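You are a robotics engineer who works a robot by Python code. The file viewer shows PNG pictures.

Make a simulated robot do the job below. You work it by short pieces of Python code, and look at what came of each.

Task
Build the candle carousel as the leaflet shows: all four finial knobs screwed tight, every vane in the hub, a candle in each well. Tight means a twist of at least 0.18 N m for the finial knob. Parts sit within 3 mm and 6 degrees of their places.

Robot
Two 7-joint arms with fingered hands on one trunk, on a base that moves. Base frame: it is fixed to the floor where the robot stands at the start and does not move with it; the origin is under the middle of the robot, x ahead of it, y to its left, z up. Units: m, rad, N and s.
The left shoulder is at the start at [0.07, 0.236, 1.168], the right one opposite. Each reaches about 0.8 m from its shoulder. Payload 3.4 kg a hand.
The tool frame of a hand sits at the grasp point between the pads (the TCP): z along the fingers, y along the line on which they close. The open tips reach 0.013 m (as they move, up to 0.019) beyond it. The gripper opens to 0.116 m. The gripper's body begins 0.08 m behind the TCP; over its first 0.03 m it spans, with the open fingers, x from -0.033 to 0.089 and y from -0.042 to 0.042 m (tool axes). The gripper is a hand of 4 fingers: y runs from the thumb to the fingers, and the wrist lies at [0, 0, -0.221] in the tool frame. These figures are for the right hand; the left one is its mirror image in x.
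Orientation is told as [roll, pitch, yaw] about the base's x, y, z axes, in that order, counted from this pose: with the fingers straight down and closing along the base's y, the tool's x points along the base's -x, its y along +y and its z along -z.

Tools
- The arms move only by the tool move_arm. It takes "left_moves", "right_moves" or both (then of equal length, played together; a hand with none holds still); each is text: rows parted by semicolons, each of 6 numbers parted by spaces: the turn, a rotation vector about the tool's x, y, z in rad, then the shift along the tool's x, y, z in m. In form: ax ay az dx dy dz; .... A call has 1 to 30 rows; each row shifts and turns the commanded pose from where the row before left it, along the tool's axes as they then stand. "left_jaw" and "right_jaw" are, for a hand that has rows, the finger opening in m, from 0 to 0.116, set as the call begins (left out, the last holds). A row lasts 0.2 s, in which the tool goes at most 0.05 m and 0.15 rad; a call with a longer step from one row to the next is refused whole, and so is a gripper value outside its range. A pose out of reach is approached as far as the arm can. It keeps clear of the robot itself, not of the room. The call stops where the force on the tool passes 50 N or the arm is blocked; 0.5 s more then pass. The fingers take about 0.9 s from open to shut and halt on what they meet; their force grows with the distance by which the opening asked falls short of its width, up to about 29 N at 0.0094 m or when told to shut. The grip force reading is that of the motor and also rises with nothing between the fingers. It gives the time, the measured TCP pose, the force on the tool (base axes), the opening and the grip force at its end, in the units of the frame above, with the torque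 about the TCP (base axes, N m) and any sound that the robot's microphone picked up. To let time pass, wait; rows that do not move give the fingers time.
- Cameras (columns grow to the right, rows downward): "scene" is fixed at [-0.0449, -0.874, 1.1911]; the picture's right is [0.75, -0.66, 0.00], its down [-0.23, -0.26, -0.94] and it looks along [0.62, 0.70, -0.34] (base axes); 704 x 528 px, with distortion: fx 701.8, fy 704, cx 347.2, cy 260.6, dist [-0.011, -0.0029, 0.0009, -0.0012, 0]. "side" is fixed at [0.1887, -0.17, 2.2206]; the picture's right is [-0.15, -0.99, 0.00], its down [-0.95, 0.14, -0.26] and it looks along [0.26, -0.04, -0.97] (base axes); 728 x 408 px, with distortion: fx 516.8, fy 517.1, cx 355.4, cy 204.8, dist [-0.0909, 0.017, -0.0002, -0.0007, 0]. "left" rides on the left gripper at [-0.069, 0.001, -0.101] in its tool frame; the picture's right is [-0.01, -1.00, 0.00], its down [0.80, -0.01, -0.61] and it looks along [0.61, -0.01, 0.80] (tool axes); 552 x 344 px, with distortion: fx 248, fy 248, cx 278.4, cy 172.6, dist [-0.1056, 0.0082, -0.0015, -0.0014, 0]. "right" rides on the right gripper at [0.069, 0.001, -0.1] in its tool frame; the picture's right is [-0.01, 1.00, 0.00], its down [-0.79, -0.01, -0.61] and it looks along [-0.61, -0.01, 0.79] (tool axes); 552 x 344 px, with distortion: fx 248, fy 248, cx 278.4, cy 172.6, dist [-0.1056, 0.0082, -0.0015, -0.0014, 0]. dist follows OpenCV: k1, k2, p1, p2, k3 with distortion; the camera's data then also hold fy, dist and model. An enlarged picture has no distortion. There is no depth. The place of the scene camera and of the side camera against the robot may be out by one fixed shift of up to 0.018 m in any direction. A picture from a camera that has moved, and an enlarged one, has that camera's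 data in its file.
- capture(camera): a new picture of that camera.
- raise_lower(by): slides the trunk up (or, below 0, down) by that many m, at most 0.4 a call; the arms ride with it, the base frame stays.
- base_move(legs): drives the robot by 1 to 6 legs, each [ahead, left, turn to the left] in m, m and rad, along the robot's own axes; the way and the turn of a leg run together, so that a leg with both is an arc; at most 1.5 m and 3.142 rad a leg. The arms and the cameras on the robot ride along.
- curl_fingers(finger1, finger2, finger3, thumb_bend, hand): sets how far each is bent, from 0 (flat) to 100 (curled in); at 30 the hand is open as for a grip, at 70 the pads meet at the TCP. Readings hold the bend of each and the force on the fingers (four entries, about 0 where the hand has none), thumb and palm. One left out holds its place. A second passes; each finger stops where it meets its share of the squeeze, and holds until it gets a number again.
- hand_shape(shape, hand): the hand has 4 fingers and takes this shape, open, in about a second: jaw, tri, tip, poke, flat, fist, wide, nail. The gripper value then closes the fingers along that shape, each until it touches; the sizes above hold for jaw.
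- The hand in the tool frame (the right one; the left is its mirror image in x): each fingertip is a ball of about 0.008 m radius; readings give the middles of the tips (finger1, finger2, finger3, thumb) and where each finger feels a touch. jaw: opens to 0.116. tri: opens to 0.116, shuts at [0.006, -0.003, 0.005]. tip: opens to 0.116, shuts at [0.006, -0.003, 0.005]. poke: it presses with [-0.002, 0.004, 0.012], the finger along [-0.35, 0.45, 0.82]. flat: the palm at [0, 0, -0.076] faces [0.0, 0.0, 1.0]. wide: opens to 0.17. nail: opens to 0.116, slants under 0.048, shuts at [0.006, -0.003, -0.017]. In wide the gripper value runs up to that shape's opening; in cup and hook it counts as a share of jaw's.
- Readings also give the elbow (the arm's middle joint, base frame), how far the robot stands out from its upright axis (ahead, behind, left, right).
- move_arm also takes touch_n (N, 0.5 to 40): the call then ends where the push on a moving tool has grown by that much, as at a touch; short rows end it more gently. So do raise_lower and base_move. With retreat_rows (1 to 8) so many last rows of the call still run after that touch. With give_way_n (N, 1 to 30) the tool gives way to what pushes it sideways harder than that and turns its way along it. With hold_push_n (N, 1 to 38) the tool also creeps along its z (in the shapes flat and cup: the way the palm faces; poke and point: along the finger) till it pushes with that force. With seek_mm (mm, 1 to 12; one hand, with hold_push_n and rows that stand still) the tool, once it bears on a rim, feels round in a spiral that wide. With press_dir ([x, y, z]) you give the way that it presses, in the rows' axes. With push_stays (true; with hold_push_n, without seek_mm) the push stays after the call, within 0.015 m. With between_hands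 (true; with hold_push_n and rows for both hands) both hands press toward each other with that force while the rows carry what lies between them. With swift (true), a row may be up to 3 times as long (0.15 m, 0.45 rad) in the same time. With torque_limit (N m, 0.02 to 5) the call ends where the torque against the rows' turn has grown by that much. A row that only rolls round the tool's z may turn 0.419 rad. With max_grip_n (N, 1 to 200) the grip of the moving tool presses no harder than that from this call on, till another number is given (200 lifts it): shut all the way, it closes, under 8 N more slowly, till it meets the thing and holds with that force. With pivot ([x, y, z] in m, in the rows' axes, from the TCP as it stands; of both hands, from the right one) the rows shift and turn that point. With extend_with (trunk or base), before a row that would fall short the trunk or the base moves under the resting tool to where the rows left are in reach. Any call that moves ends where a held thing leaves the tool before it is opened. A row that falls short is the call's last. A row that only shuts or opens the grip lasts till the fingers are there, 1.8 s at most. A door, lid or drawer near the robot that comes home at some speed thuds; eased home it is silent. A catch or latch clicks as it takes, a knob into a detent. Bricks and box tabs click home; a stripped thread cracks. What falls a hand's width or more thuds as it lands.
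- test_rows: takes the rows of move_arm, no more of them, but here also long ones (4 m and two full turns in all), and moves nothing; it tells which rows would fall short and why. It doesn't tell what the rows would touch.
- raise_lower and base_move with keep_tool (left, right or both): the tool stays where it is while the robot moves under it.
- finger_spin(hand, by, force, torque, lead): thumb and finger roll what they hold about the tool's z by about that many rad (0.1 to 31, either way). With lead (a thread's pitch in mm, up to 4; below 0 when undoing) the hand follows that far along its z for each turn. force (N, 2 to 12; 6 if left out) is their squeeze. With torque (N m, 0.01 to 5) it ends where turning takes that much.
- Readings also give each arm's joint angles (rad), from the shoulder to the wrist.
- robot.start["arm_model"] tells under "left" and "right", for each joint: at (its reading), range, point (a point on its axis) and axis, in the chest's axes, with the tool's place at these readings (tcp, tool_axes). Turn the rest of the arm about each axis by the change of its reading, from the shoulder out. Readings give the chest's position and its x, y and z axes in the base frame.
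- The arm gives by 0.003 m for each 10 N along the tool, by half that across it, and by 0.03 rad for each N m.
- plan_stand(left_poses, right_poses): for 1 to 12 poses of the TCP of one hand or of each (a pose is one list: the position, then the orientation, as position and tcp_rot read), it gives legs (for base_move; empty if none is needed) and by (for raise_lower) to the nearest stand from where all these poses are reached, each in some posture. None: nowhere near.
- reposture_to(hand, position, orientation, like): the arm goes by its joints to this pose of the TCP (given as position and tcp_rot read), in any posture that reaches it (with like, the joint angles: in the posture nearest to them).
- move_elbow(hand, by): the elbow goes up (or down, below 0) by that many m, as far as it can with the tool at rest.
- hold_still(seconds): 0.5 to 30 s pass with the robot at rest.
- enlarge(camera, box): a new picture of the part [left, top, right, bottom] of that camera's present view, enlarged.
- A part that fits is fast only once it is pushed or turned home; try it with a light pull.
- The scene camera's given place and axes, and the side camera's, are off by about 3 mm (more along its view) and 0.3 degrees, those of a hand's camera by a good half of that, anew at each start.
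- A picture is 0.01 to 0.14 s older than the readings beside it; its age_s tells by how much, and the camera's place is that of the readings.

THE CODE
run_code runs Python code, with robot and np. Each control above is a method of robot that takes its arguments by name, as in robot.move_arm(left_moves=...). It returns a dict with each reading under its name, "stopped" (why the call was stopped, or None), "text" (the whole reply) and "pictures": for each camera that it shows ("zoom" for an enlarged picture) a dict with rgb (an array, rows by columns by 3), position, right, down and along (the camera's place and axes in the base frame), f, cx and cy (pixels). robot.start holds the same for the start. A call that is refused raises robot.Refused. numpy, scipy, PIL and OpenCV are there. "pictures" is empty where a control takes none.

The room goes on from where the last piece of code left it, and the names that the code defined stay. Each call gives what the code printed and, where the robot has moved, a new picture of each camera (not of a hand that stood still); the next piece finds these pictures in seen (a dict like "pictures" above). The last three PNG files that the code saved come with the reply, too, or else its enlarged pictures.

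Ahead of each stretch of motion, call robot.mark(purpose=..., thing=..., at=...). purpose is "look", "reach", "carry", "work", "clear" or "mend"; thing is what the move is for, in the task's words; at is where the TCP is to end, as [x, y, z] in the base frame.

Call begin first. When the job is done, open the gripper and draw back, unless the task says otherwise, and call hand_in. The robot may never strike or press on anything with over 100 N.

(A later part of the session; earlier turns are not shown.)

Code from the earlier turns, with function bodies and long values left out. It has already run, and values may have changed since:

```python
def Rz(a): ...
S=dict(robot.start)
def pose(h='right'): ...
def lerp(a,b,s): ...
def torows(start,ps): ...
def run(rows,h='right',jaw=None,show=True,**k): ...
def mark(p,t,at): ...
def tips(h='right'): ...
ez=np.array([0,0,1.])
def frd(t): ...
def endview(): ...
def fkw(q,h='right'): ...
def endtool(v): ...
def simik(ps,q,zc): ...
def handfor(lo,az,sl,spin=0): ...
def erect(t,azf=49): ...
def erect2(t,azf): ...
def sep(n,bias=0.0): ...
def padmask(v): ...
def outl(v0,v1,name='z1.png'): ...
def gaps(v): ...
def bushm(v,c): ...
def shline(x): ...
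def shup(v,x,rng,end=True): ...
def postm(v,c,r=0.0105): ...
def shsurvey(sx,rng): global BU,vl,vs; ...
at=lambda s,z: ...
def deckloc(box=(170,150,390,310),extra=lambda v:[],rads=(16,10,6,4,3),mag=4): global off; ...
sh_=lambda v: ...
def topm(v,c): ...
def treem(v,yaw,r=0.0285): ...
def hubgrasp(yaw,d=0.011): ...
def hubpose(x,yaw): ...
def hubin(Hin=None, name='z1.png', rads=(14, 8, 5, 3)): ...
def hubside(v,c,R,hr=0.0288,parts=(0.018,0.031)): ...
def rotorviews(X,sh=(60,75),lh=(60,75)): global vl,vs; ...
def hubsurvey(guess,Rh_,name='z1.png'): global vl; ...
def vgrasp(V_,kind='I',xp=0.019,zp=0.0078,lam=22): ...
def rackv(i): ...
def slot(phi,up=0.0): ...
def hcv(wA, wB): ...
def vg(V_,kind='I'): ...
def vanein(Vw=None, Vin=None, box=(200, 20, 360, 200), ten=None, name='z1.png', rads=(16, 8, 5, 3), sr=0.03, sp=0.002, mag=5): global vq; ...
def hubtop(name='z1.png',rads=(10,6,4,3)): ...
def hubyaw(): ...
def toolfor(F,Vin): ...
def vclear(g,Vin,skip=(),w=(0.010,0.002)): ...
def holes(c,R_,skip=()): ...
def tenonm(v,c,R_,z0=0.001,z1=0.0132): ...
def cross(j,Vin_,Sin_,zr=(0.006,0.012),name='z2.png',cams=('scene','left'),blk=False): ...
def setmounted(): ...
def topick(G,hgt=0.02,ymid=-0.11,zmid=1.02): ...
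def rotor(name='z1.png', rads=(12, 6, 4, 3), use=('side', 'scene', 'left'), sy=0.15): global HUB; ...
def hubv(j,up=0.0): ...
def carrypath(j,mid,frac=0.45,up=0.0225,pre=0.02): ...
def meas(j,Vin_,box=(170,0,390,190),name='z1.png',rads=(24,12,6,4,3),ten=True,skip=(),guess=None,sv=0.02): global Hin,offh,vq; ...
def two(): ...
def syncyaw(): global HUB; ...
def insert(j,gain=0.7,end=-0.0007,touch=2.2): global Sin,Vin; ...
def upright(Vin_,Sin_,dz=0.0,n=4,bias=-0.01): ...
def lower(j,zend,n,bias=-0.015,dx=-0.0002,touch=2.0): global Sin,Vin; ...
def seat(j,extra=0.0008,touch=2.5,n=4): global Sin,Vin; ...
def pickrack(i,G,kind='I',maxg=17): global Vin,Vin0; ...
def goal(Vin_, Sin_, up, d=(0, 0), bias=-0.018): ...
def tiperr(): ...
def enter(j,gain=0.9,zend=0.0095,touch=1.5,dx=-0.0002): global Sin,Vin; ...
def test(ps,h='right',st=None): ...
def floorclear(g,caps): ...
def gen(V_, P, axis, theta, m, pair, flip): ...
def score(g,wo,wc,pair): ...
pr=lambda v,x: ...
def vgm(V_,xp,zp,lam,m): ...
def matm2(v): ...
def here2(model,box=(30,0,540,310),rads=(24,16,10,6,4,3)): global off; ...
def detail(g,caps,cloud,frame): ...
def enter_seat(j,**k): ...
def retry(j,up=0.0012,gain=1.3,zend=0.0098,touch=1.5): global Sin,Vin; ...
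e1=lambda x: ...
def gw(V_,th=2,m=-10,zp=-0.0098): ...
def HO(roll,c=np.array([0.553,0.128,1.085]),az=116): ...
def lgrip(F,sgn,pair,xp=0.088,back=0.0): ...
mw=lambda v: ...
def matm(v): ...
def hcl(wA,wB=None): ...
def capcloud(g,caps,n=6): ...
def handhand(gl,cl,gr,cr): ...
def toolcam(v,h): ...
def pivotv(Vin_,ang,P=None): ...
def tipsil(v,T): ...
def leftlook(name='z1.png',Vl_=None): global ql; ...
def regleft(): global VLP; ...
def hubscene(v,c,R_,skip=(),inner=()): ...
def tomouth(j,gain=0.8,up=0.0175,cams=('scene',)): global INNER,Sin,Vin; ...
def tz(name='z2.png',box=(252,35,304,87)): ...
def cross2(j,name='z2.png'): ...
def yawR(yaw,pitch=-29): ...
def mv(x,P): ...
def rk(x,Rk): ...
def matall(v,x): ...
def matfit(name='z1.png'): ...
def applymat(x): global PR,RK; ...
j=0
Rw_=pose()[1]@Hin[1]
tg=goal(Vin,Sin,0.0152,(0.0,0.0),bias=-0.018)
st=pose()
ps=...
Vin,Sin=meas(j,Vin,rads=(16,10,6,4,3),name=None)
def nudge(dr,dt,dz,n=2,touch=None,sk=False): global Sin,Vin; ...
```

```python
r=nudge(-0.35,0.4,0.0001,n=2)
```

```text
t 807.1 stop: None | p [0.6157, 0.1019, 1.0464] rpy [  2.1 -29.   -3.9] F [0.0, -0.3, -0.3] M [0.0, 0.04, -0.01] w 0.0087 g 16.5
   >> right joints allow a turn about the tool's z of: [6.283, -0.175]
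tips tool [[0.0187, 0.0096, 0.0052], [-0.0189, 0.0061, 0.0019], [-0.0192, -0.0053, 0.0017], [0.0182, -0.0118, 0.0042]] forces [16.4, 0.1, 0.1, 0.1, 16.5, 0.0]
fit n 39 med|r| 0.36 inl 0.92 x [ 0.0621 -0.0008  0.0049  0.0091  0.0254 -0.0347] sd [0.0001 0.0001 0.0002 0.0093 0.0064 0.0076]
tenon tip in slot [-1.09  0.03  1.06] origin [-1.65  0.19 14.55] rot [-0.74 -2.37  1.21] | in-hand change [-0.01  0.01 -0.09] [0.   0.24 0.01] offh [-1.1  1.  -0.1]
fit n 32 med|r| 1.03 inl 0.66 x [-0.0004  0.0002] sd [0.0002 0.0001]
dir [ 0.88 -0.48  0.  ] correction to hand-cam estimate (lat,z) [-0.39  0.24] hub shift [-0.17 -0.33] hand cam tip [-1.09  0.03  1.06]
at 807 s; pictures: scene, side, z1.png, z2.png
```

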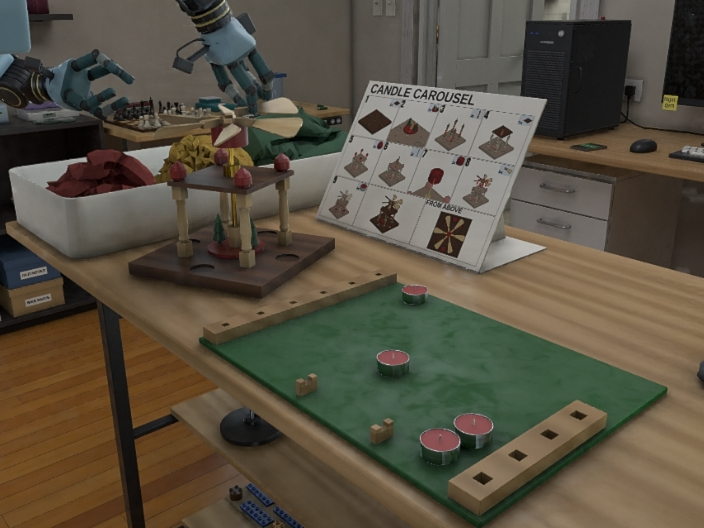

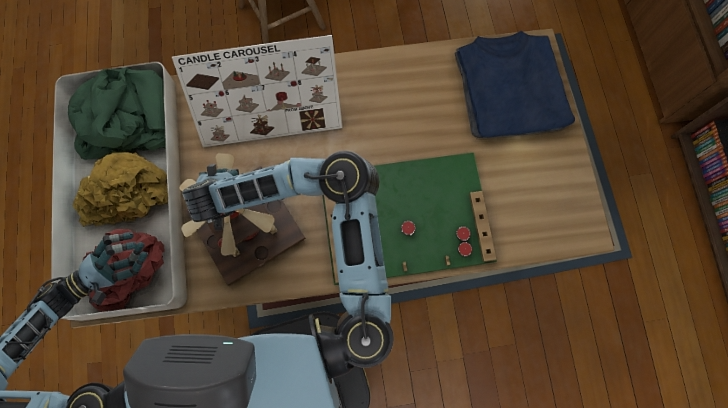

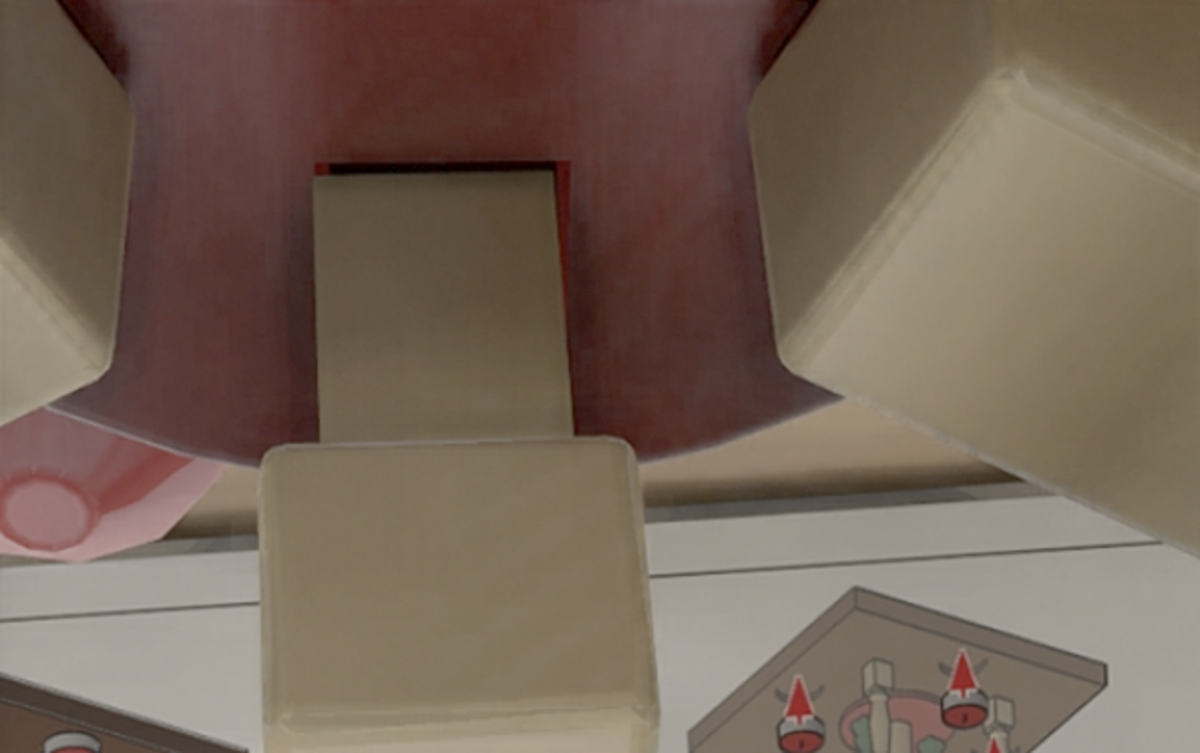

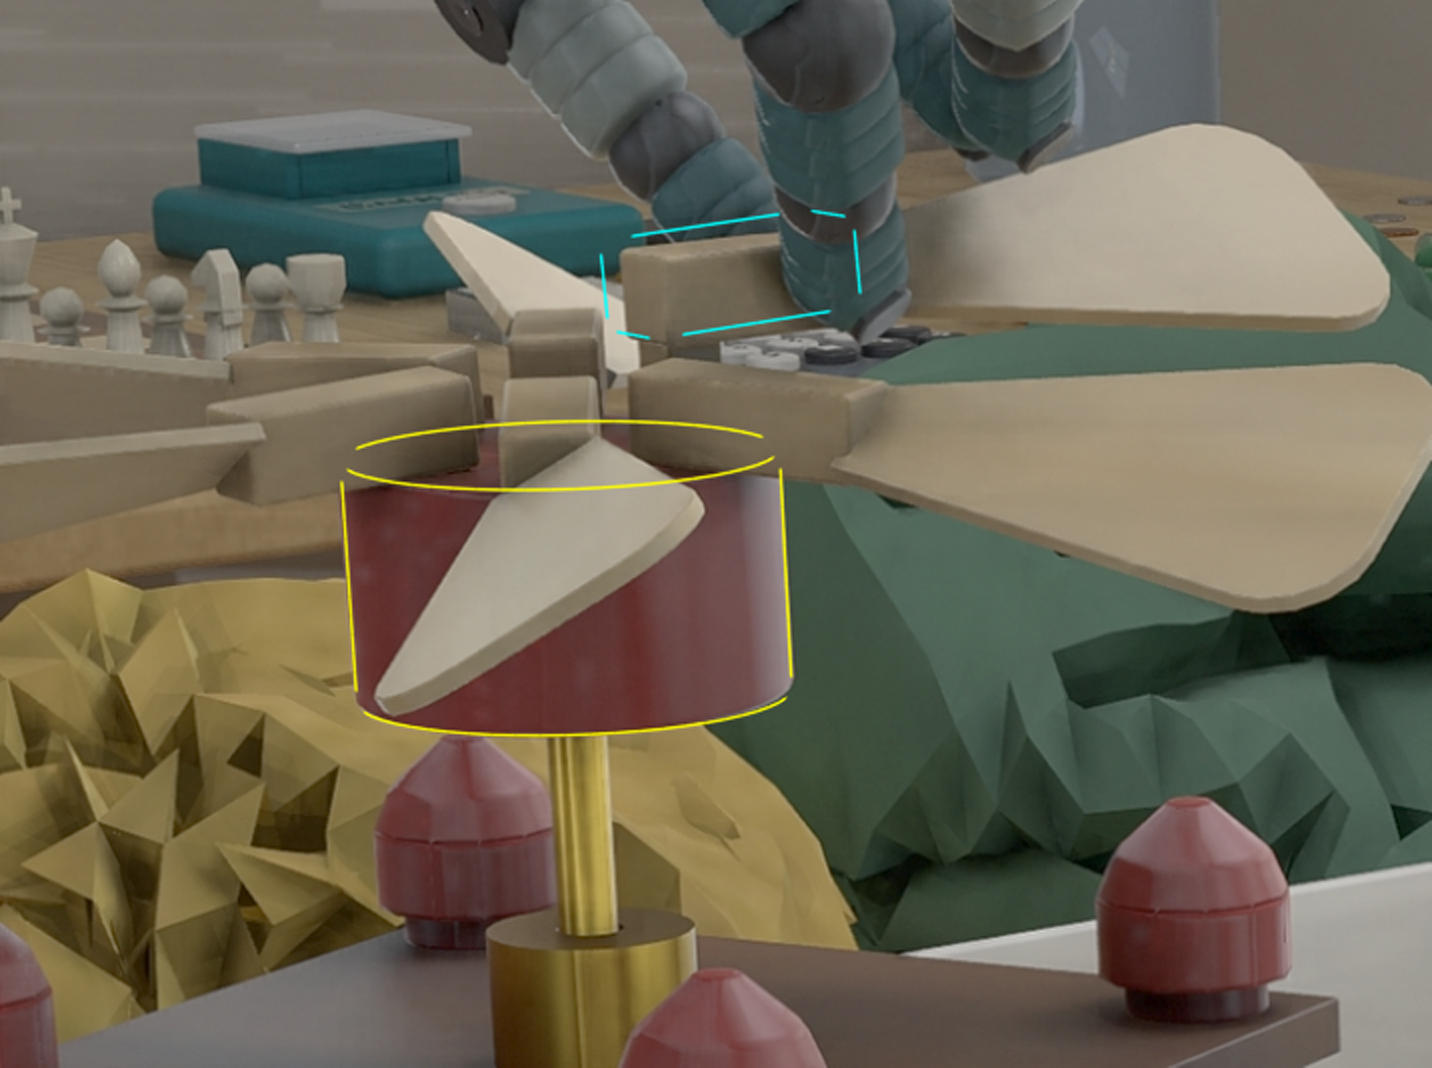

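```python
offh=np.array([-0.0004,0.0008,-0.0002])
r=nudge(-0.3,0.35,0.5,n=2)
```

```text
t 807.7 stop: None | p [0.6141, 0.1033, 1.0466] rpy [  2.1 -29.   -3.9] F [0.7, 0.2, 0.2] M [0.03, 0.0, -0.01] w 0.0087 g 16.3
   >> right joints allow a turn about the tool's z of: [6.283, -0.175]
tips tool [[0.0187, 0.0096, 0.0052], [-0.0189, 0.0061, 0.0019], [-0.0192, -0.0053, 0.0017], [0.0182, -0.0118, 0.0042]] forces [16.3, 0.1, 0.0, 0.0, 16.4, 0.0]
fit n 39 med|r| 0.31 inl 0.95 x [ 0.0623 -0.0015  0.0049  0.0085  0.0067  0.0026] sd [0.0001 0.0001 0.0002 0.0086 0.0057 0.0074]
tenon tip in slot [-0.82 -0.03  0.64] origin [-1.2   0.16 14.13] rot [-0.77 -1.62 -0.89] | in-hand change [ 0.   -0.05  0.13] [-0.05 -0.32  0.03] offh [ 0.7  0.3 -0.3]
fit n 33 med|r| 0.37 inl 0.97 x [ 0.0007 -0.0008] sd [0.0001 0.0001]
dir [ 0.88 -0.48  0.  ] correction to hand-cam estimate (lat,z) [ 0.68 -0.76] hub shift [-0.32 -0.26] hand cam tip [-0.82 -0.03  0.64]
at 808 s; pictures: scene, side, z1.png, z2.png
```

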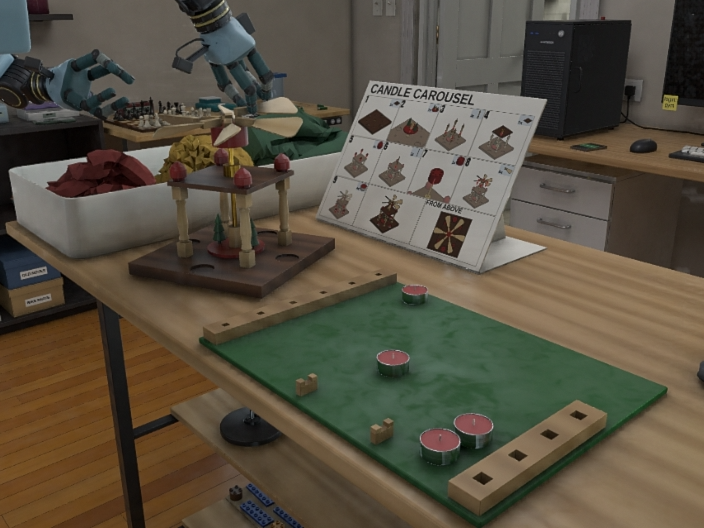

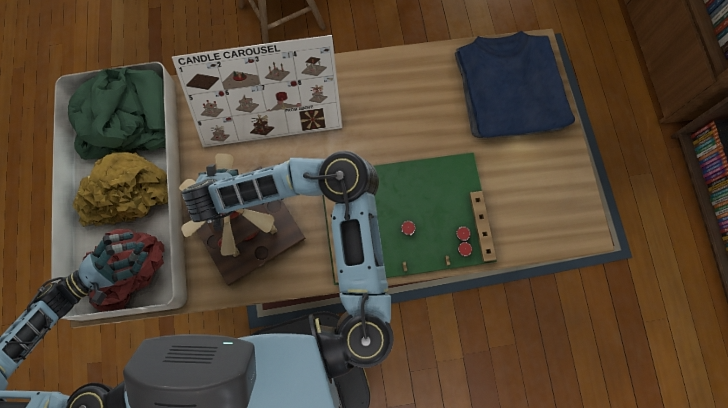

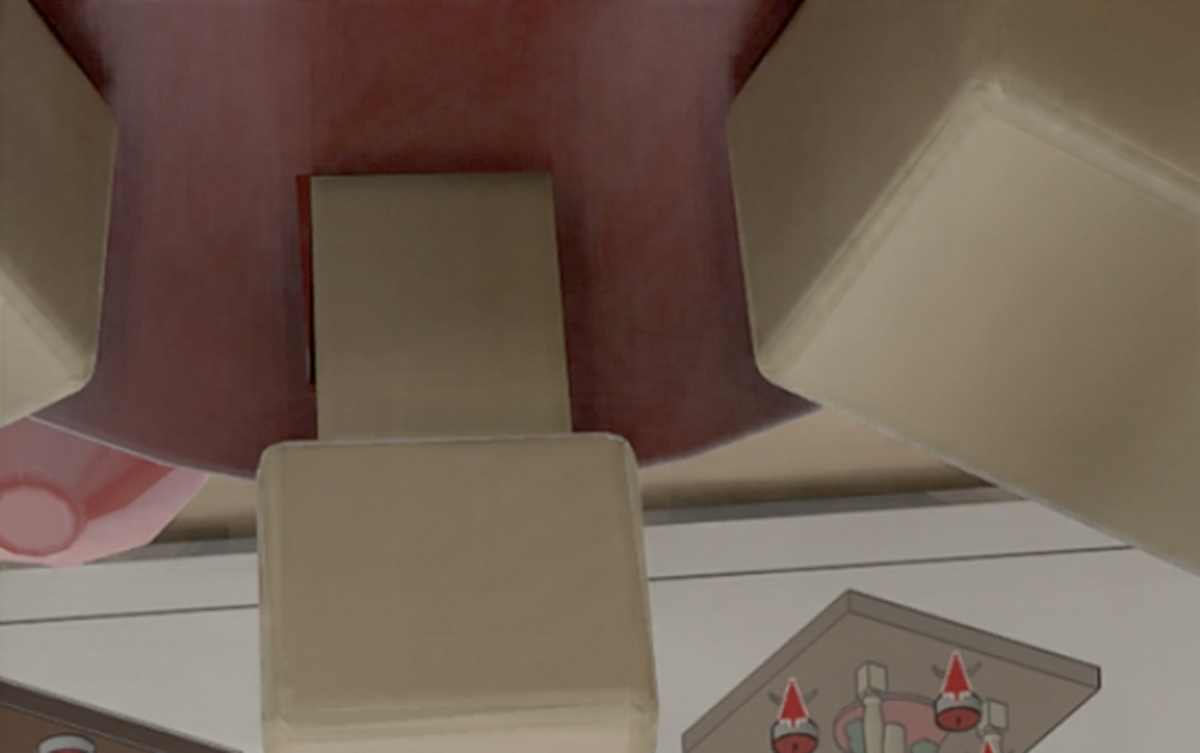

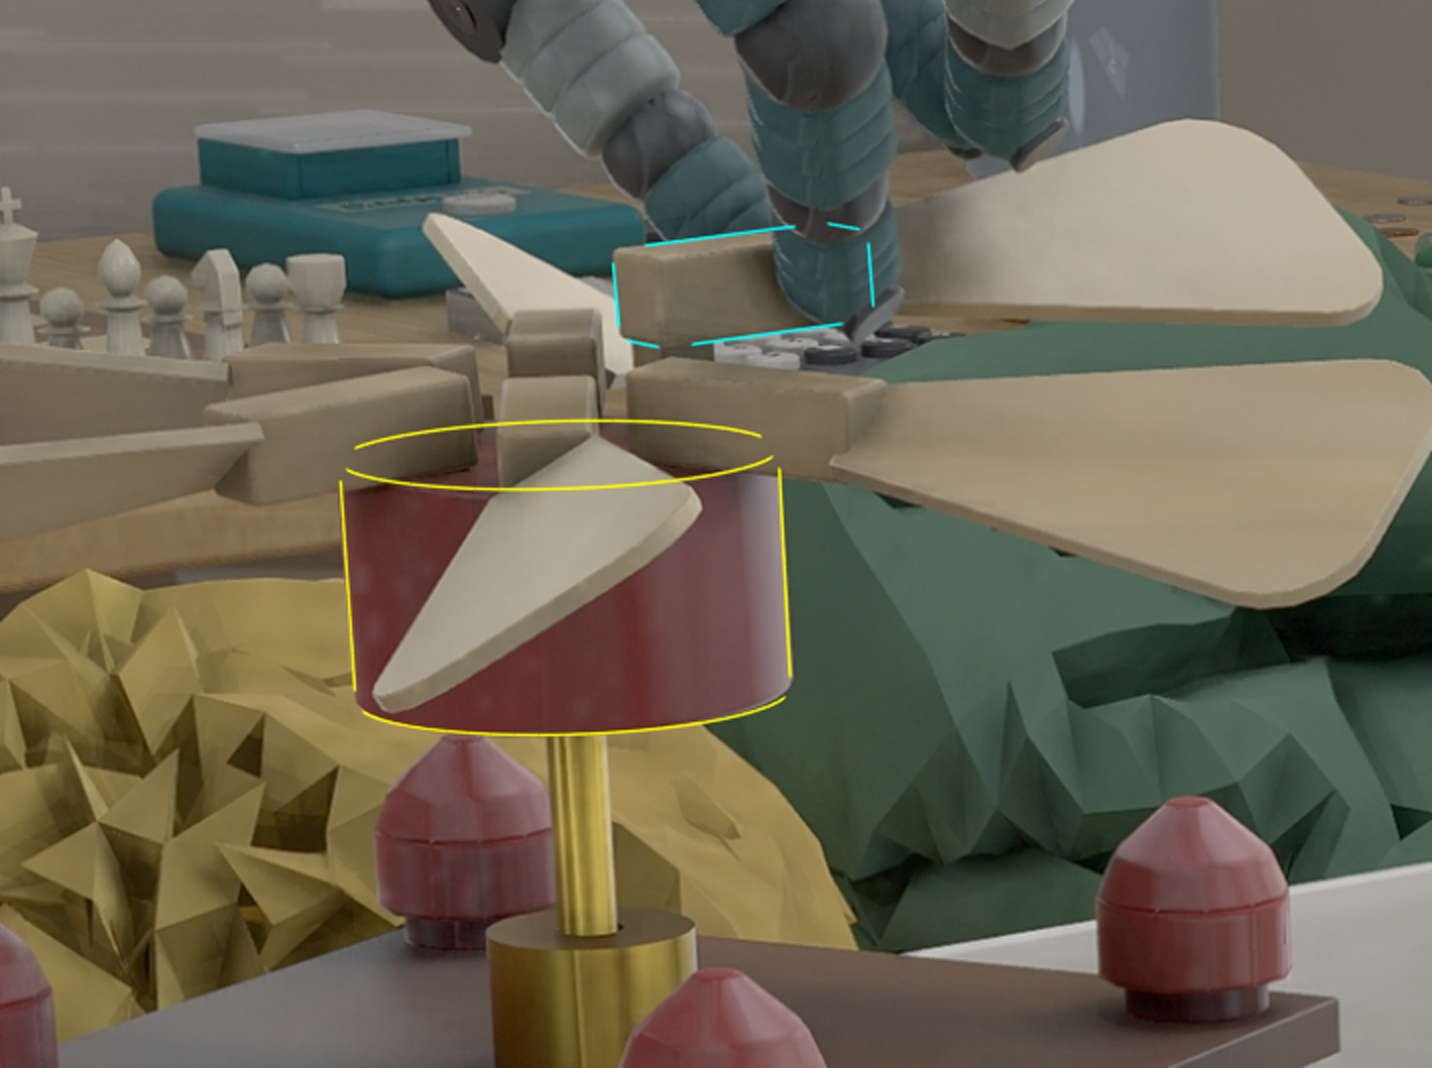

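```python
r=nudge(0.1,-0.1,-4.0,n=6,touch=2.0,sk=True)
```

```text
t 809.3 stop: stopped in row 6 (right hand): the force on the tool changed by as much as was asked; the commanded pose now lies on the row's line, as far along as the tool got | p [0.6146, 0.1026, 1.0462] rpy [  2. -29.  -4.] F [1.3, 0.6, 0.4] M [-0.03, 0.03, -0.01] w 0.0088 g 16.5
   >> right joints allow a turn about the tool's z of: [6.283, -0.175] / stopped in row 6 (right hand): the force on the tool changed by as much as was asked; the commanded pose now lies on the row's line, as far along as the tool got
tips tool [[0.0187, 0.0096, 0.0052], [-0.0189, 0.0061, 0.0019], [-0.0192, -0.0053, 0.0017], [0.0182, -0.0118, 0.0042]] forces [16.7, 0.1, 0.1, 0.0, 16.5, 0.0]
fit n 20 med|r| 0.25 inl 1.0 x [ 0.0625 -0.0013  0.0038  0.0037  0.0038  0.    ] sd [0.0003 0.0001 0.0003 0.0087 0.0127 0.06  ]
tenon tip in slot [-0.34  0.1   0.15] origin [-0.34  0.15 13.65] rot [-0.21 -0.03 -1.07] | in-hand change [-0.25  0.13 -0.35] [ 0.37  1.37 -0.21] offh [ 0.9  0.8 -0.8]
fit n 33 med|r| 0.49 inl 0.82 x [ 0.0003 -0.0008] sd [0.0001 0.0001]
dir [ 0.88 -0.48  0.  ] correction to hand-cam estimate (lat,z) [ 0.25 -0.76] hub shift [-0.97 -0.3 ] hand cam tip [-0.34  0.1   0.15]
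at 809 s; pictures: scene, side, z1.png, z2.png
```

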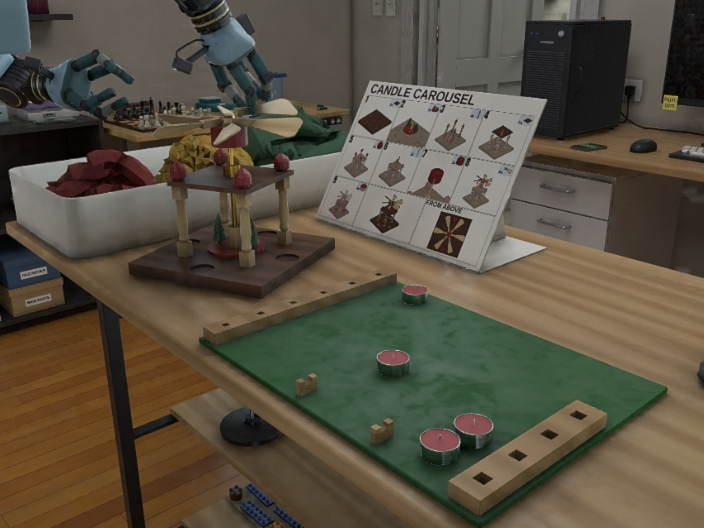

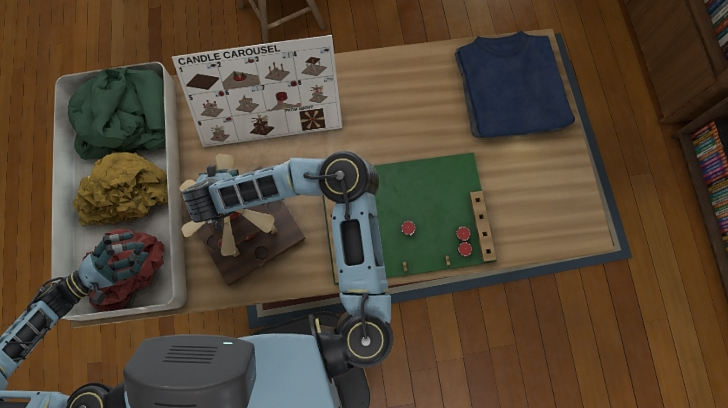

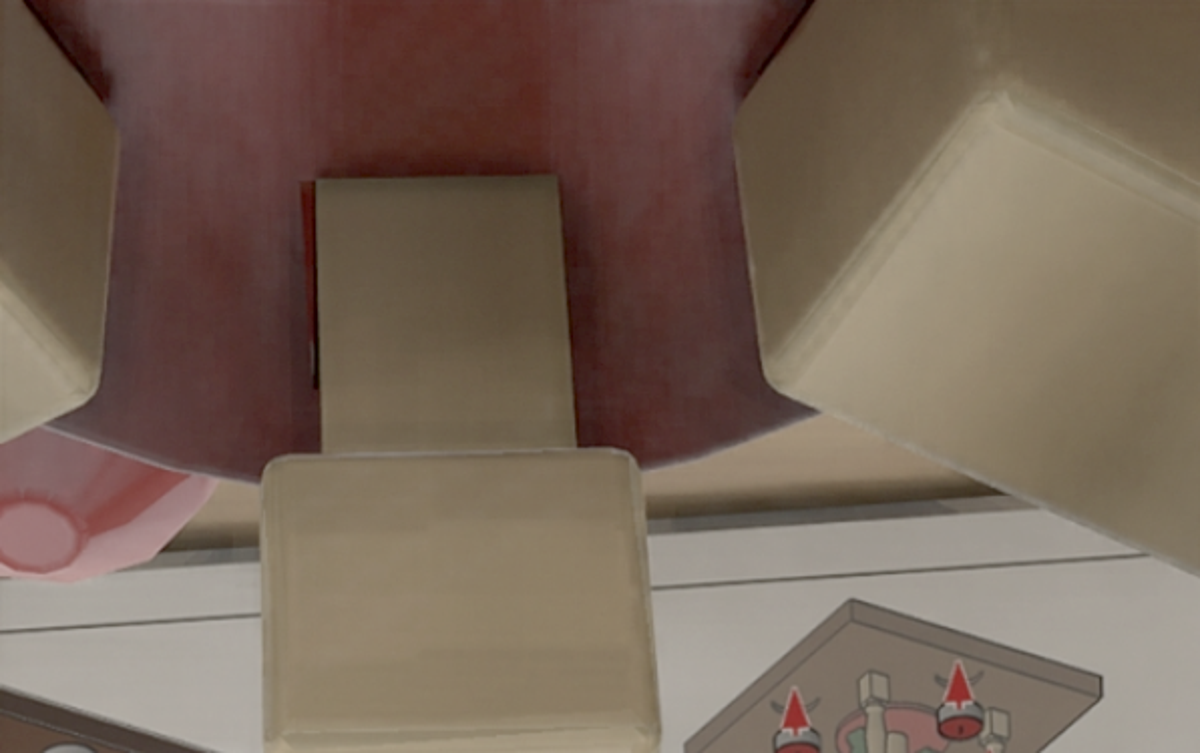

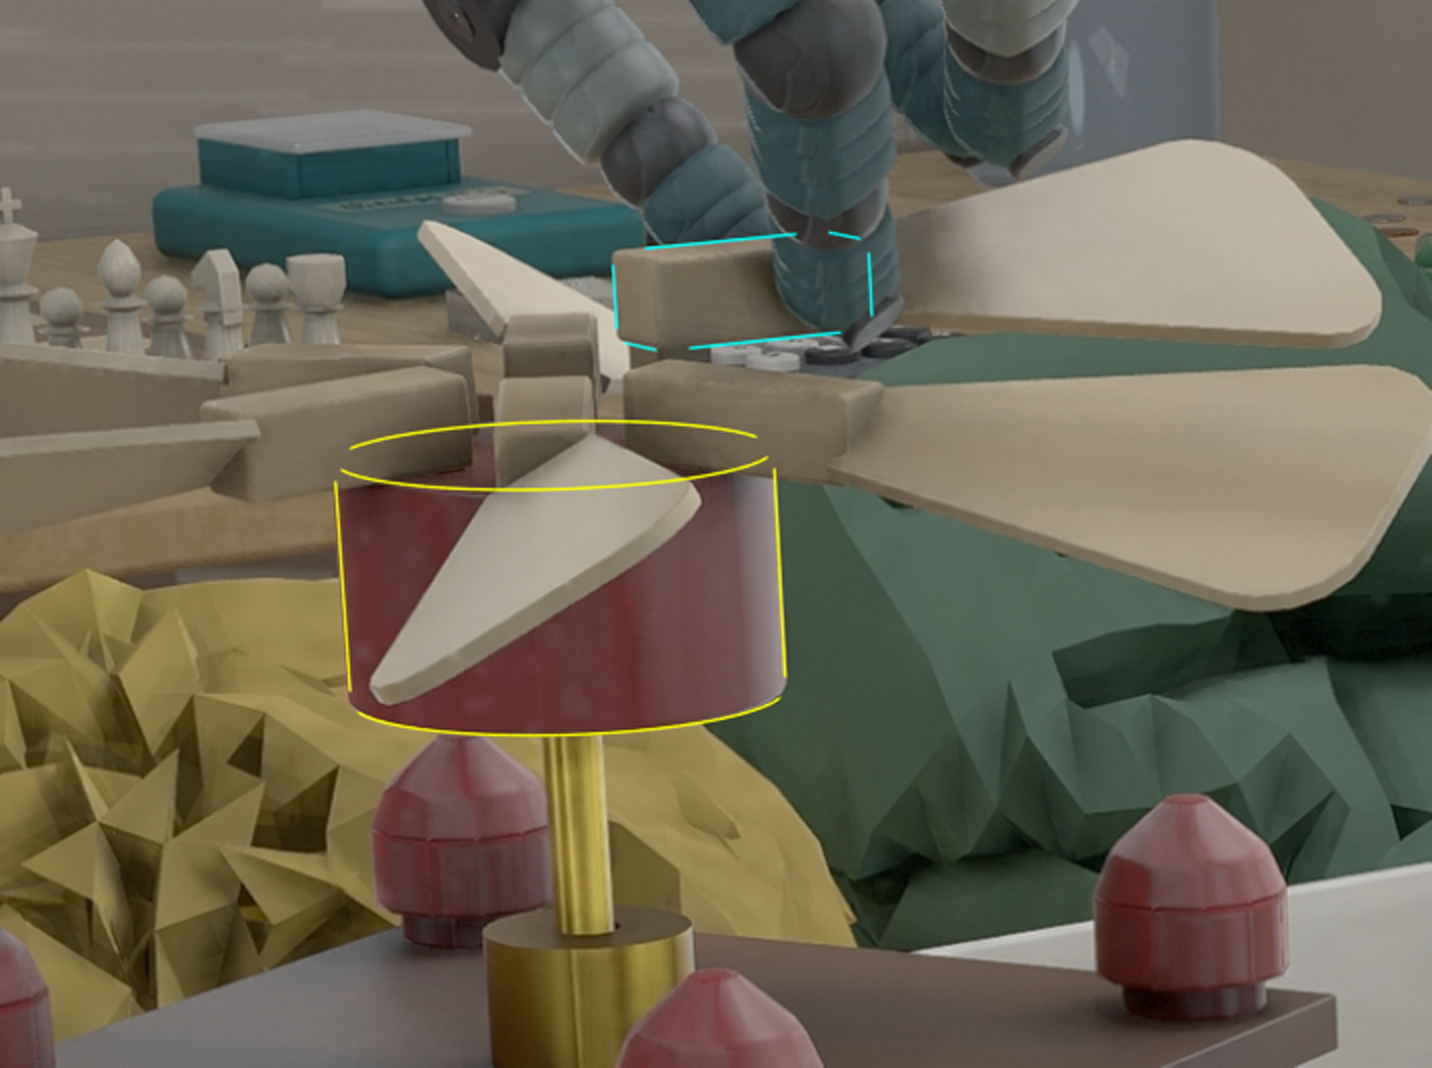

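```python
mark('mend','vane',goal(Vin,Sin,0)[0])
p,R_=pose(); rad=R_@Sin[1][:,0]; tan=R_@Sin[1][:,1]
ps=[(p+(rad*a+tan*b+ez*c)*0.001,R_) for a,b,c in((0.4,-0.2,0.3),(0.75,-0.42,0.5))]
r=run(torows(pose(),ps)); tips()
Vin,Sin=meas(j,Vin,rads=(16,10,6,4,3),skip=(j,),name=None,ten=False,sv=0.03)
tz('z1.png',box=(240,35,292,87)); cross2(j,name='z2.png')
```

```text
t 810.0 stop: None | p [0.6166, 0.1019, 1.0457] rpy [  1.9 -29.   -3.8] F [0.2, 0.0, 0.6] M [-0.02, 0.01, -0.01] w 0.0088 g 16.9
   >> right joints allow a turn about the tool's z of: [6.283, -0.175]
tips tool [[0.0187, 0.0096, 0.0052], [-0.0189, 0.0061, 0.0019], [-0.0192, -0.0053, 0.0017], [0.0182, -0.0118, 0.0042]] forces [16.5, 0.0, 0.1, 0.0, 16.5, 0.0]
fit n 13 med|r| 1.22 inl 0.62 x [ 0.0654 -0.0007  0.0004 -0.0012  0.0057  0.    ] sd [0.0004 0.0002 0.0006 0.0133 0.0143 0.06  ]
tenon tip in slot [ 4.2  -0.51 -1.79] origin [ 3.84 -0.52 11.7 ] rot [ 0.03 -1.54 -0.77] | in-hand change [ 0.16 -0.11  0.47] [ 0.07 -1.35  0.24] offh [ 3.   0.8 -1.8]
fit n 32 med|r| 0.68 inl 0.69 x [-0.0003 -0.0003] sd [0.0002 0.0001]
dir [ 0.88 -0.48  0.  ] correction to hand-cam estimate (lat,z) [-0.3  -0.27] hub shift [-0.32 -0.23] hand cam tip [ 4.2  -0.51 -1.79]
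at 810 s; pictures: scene, side, z1.png, z2.png
```

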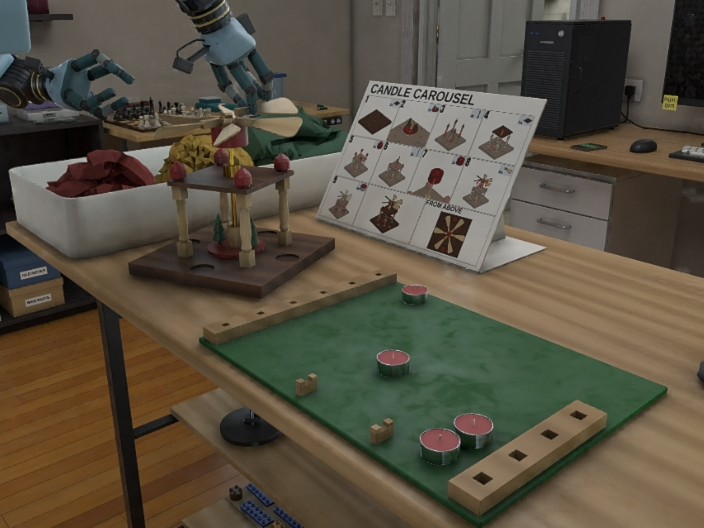

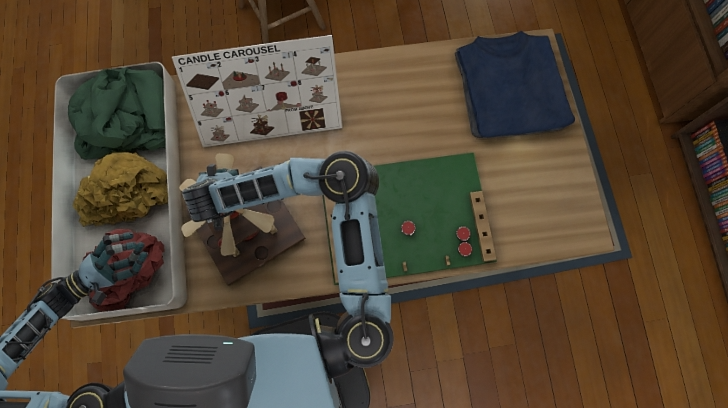

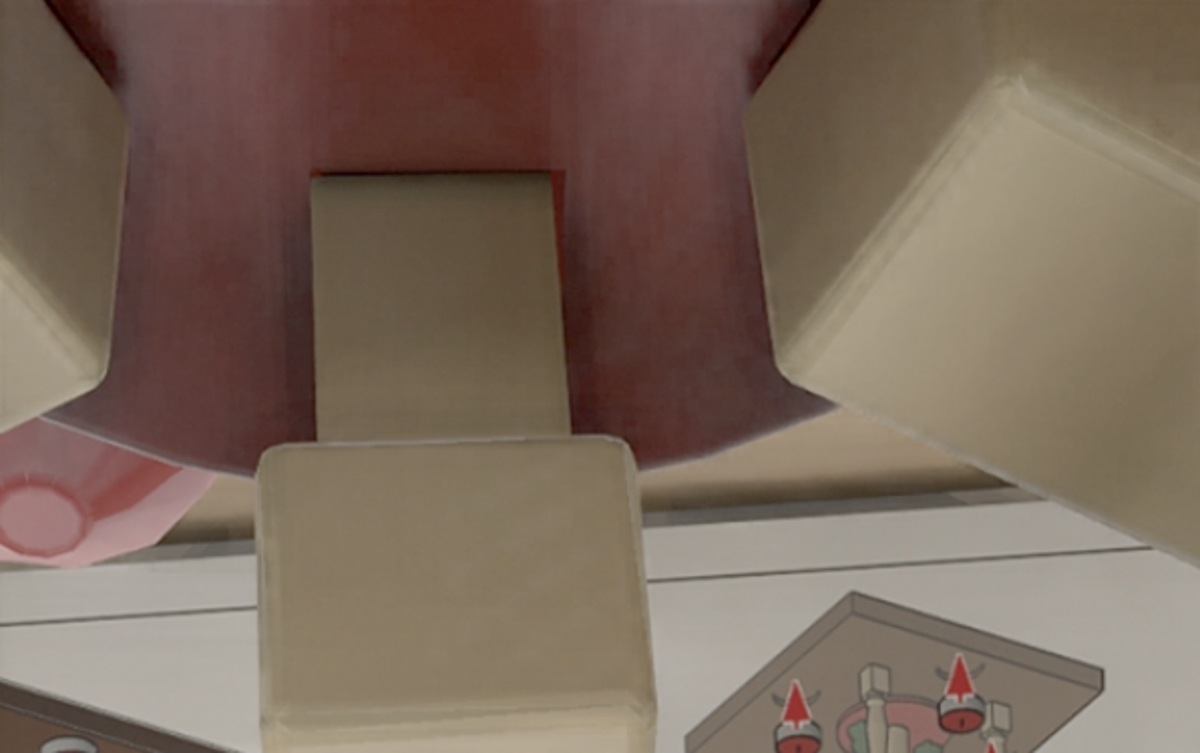

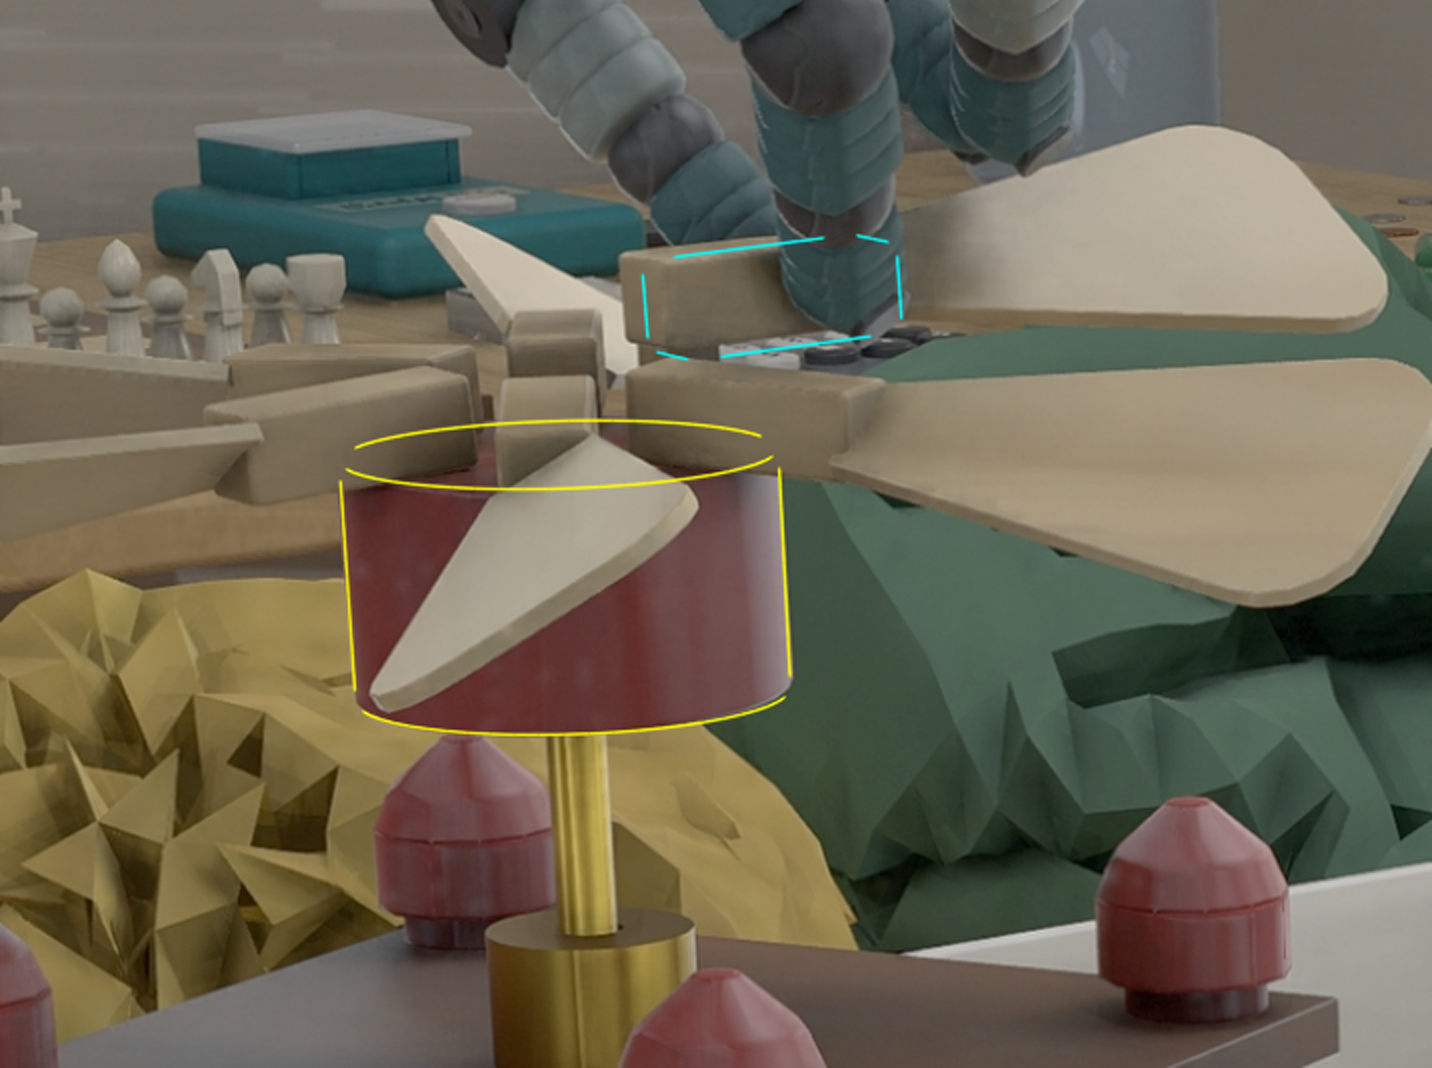

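```python
mark('work','vane',goal(Vin,Sin,0)[0])
p,R_=pose(); rad=Rz(np.radians(-4))@[1,0,0]; tan=np.cross(ez,rad)
ps=[(p+(rad*a+tan*b+ez*c)*0.001,R_) for a,b,c in((0,0.05,-0.5),(0,0.1,-1.1),(-0.05,0.2,-1.9),(-0.1,0.3,-2.9),(-0.1,0.4,-4.0))]
r=run(torows(pose(),ps),touch_n=2.0); tips()
offh=np.array([-0.0008,0.001,-0.0003])
Vin,Sin=meas(j,Vin,rads=(16,10,6,4,3),skip=(j,),name='z3.png',ten=False,sv=0.03)
tz('z1.png',box=(240,35,292,87)); cross2(j,name='z2.png')
```

```text
t 811.7 stop: None | p [0.6147, 0.1038, 1.041] rpy [  2.1 -29.1  -3.8] F [-0.7, -1.1, -0.5] M [-0.01, -0.03, 0.0] w 0.0088 g 16.4
   >> right joints allow a turn about the tool's z of: [6.283, -0.175]
tips tool [[0.0187, 0.0096, 0.0052], [-0.0189, 0.0061, 0.0019], [-0.0192, -0.0053, 0.0017], [0.0182, -0.0118, 0.0042]] forces [16.5, 0.0, 0.0, 0.1, 16.5, 0.0]
fit n 11 med|r| 1.71 inl 0.36 x [ 0.0584 -0.0024 -0.0013 -0.0045  0.0023  0.    ] sd [0.0006 0.0004 0.0013 0.0133 0.0146 0.06  ]
tenon tip in slot [-1.03  1.3  -6.72] origin [-1.35  1.25  6.78] rot [ 0.22 -1.37 -0.63] | in-hand change [-0.   -0.02  0.  ] [-0.14  0.03  0.06] offh [-0.3  1.  -1.9]
fit n 39 med|r| 0.6 inl 0.74 x [-0.0006  0.    ] sd [0.0001 0.0001]
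dir [ 0.88 -0.48  0.  ] correction to hand-cam estimate (lat,z) [-0.61  0.03] hub shift [-0.26 -0.14] hand cam tip [-1.03  1.3  -6.72]
at 812 s; pictures: scene, right, side, z3.png, z1.png, z2.png
```

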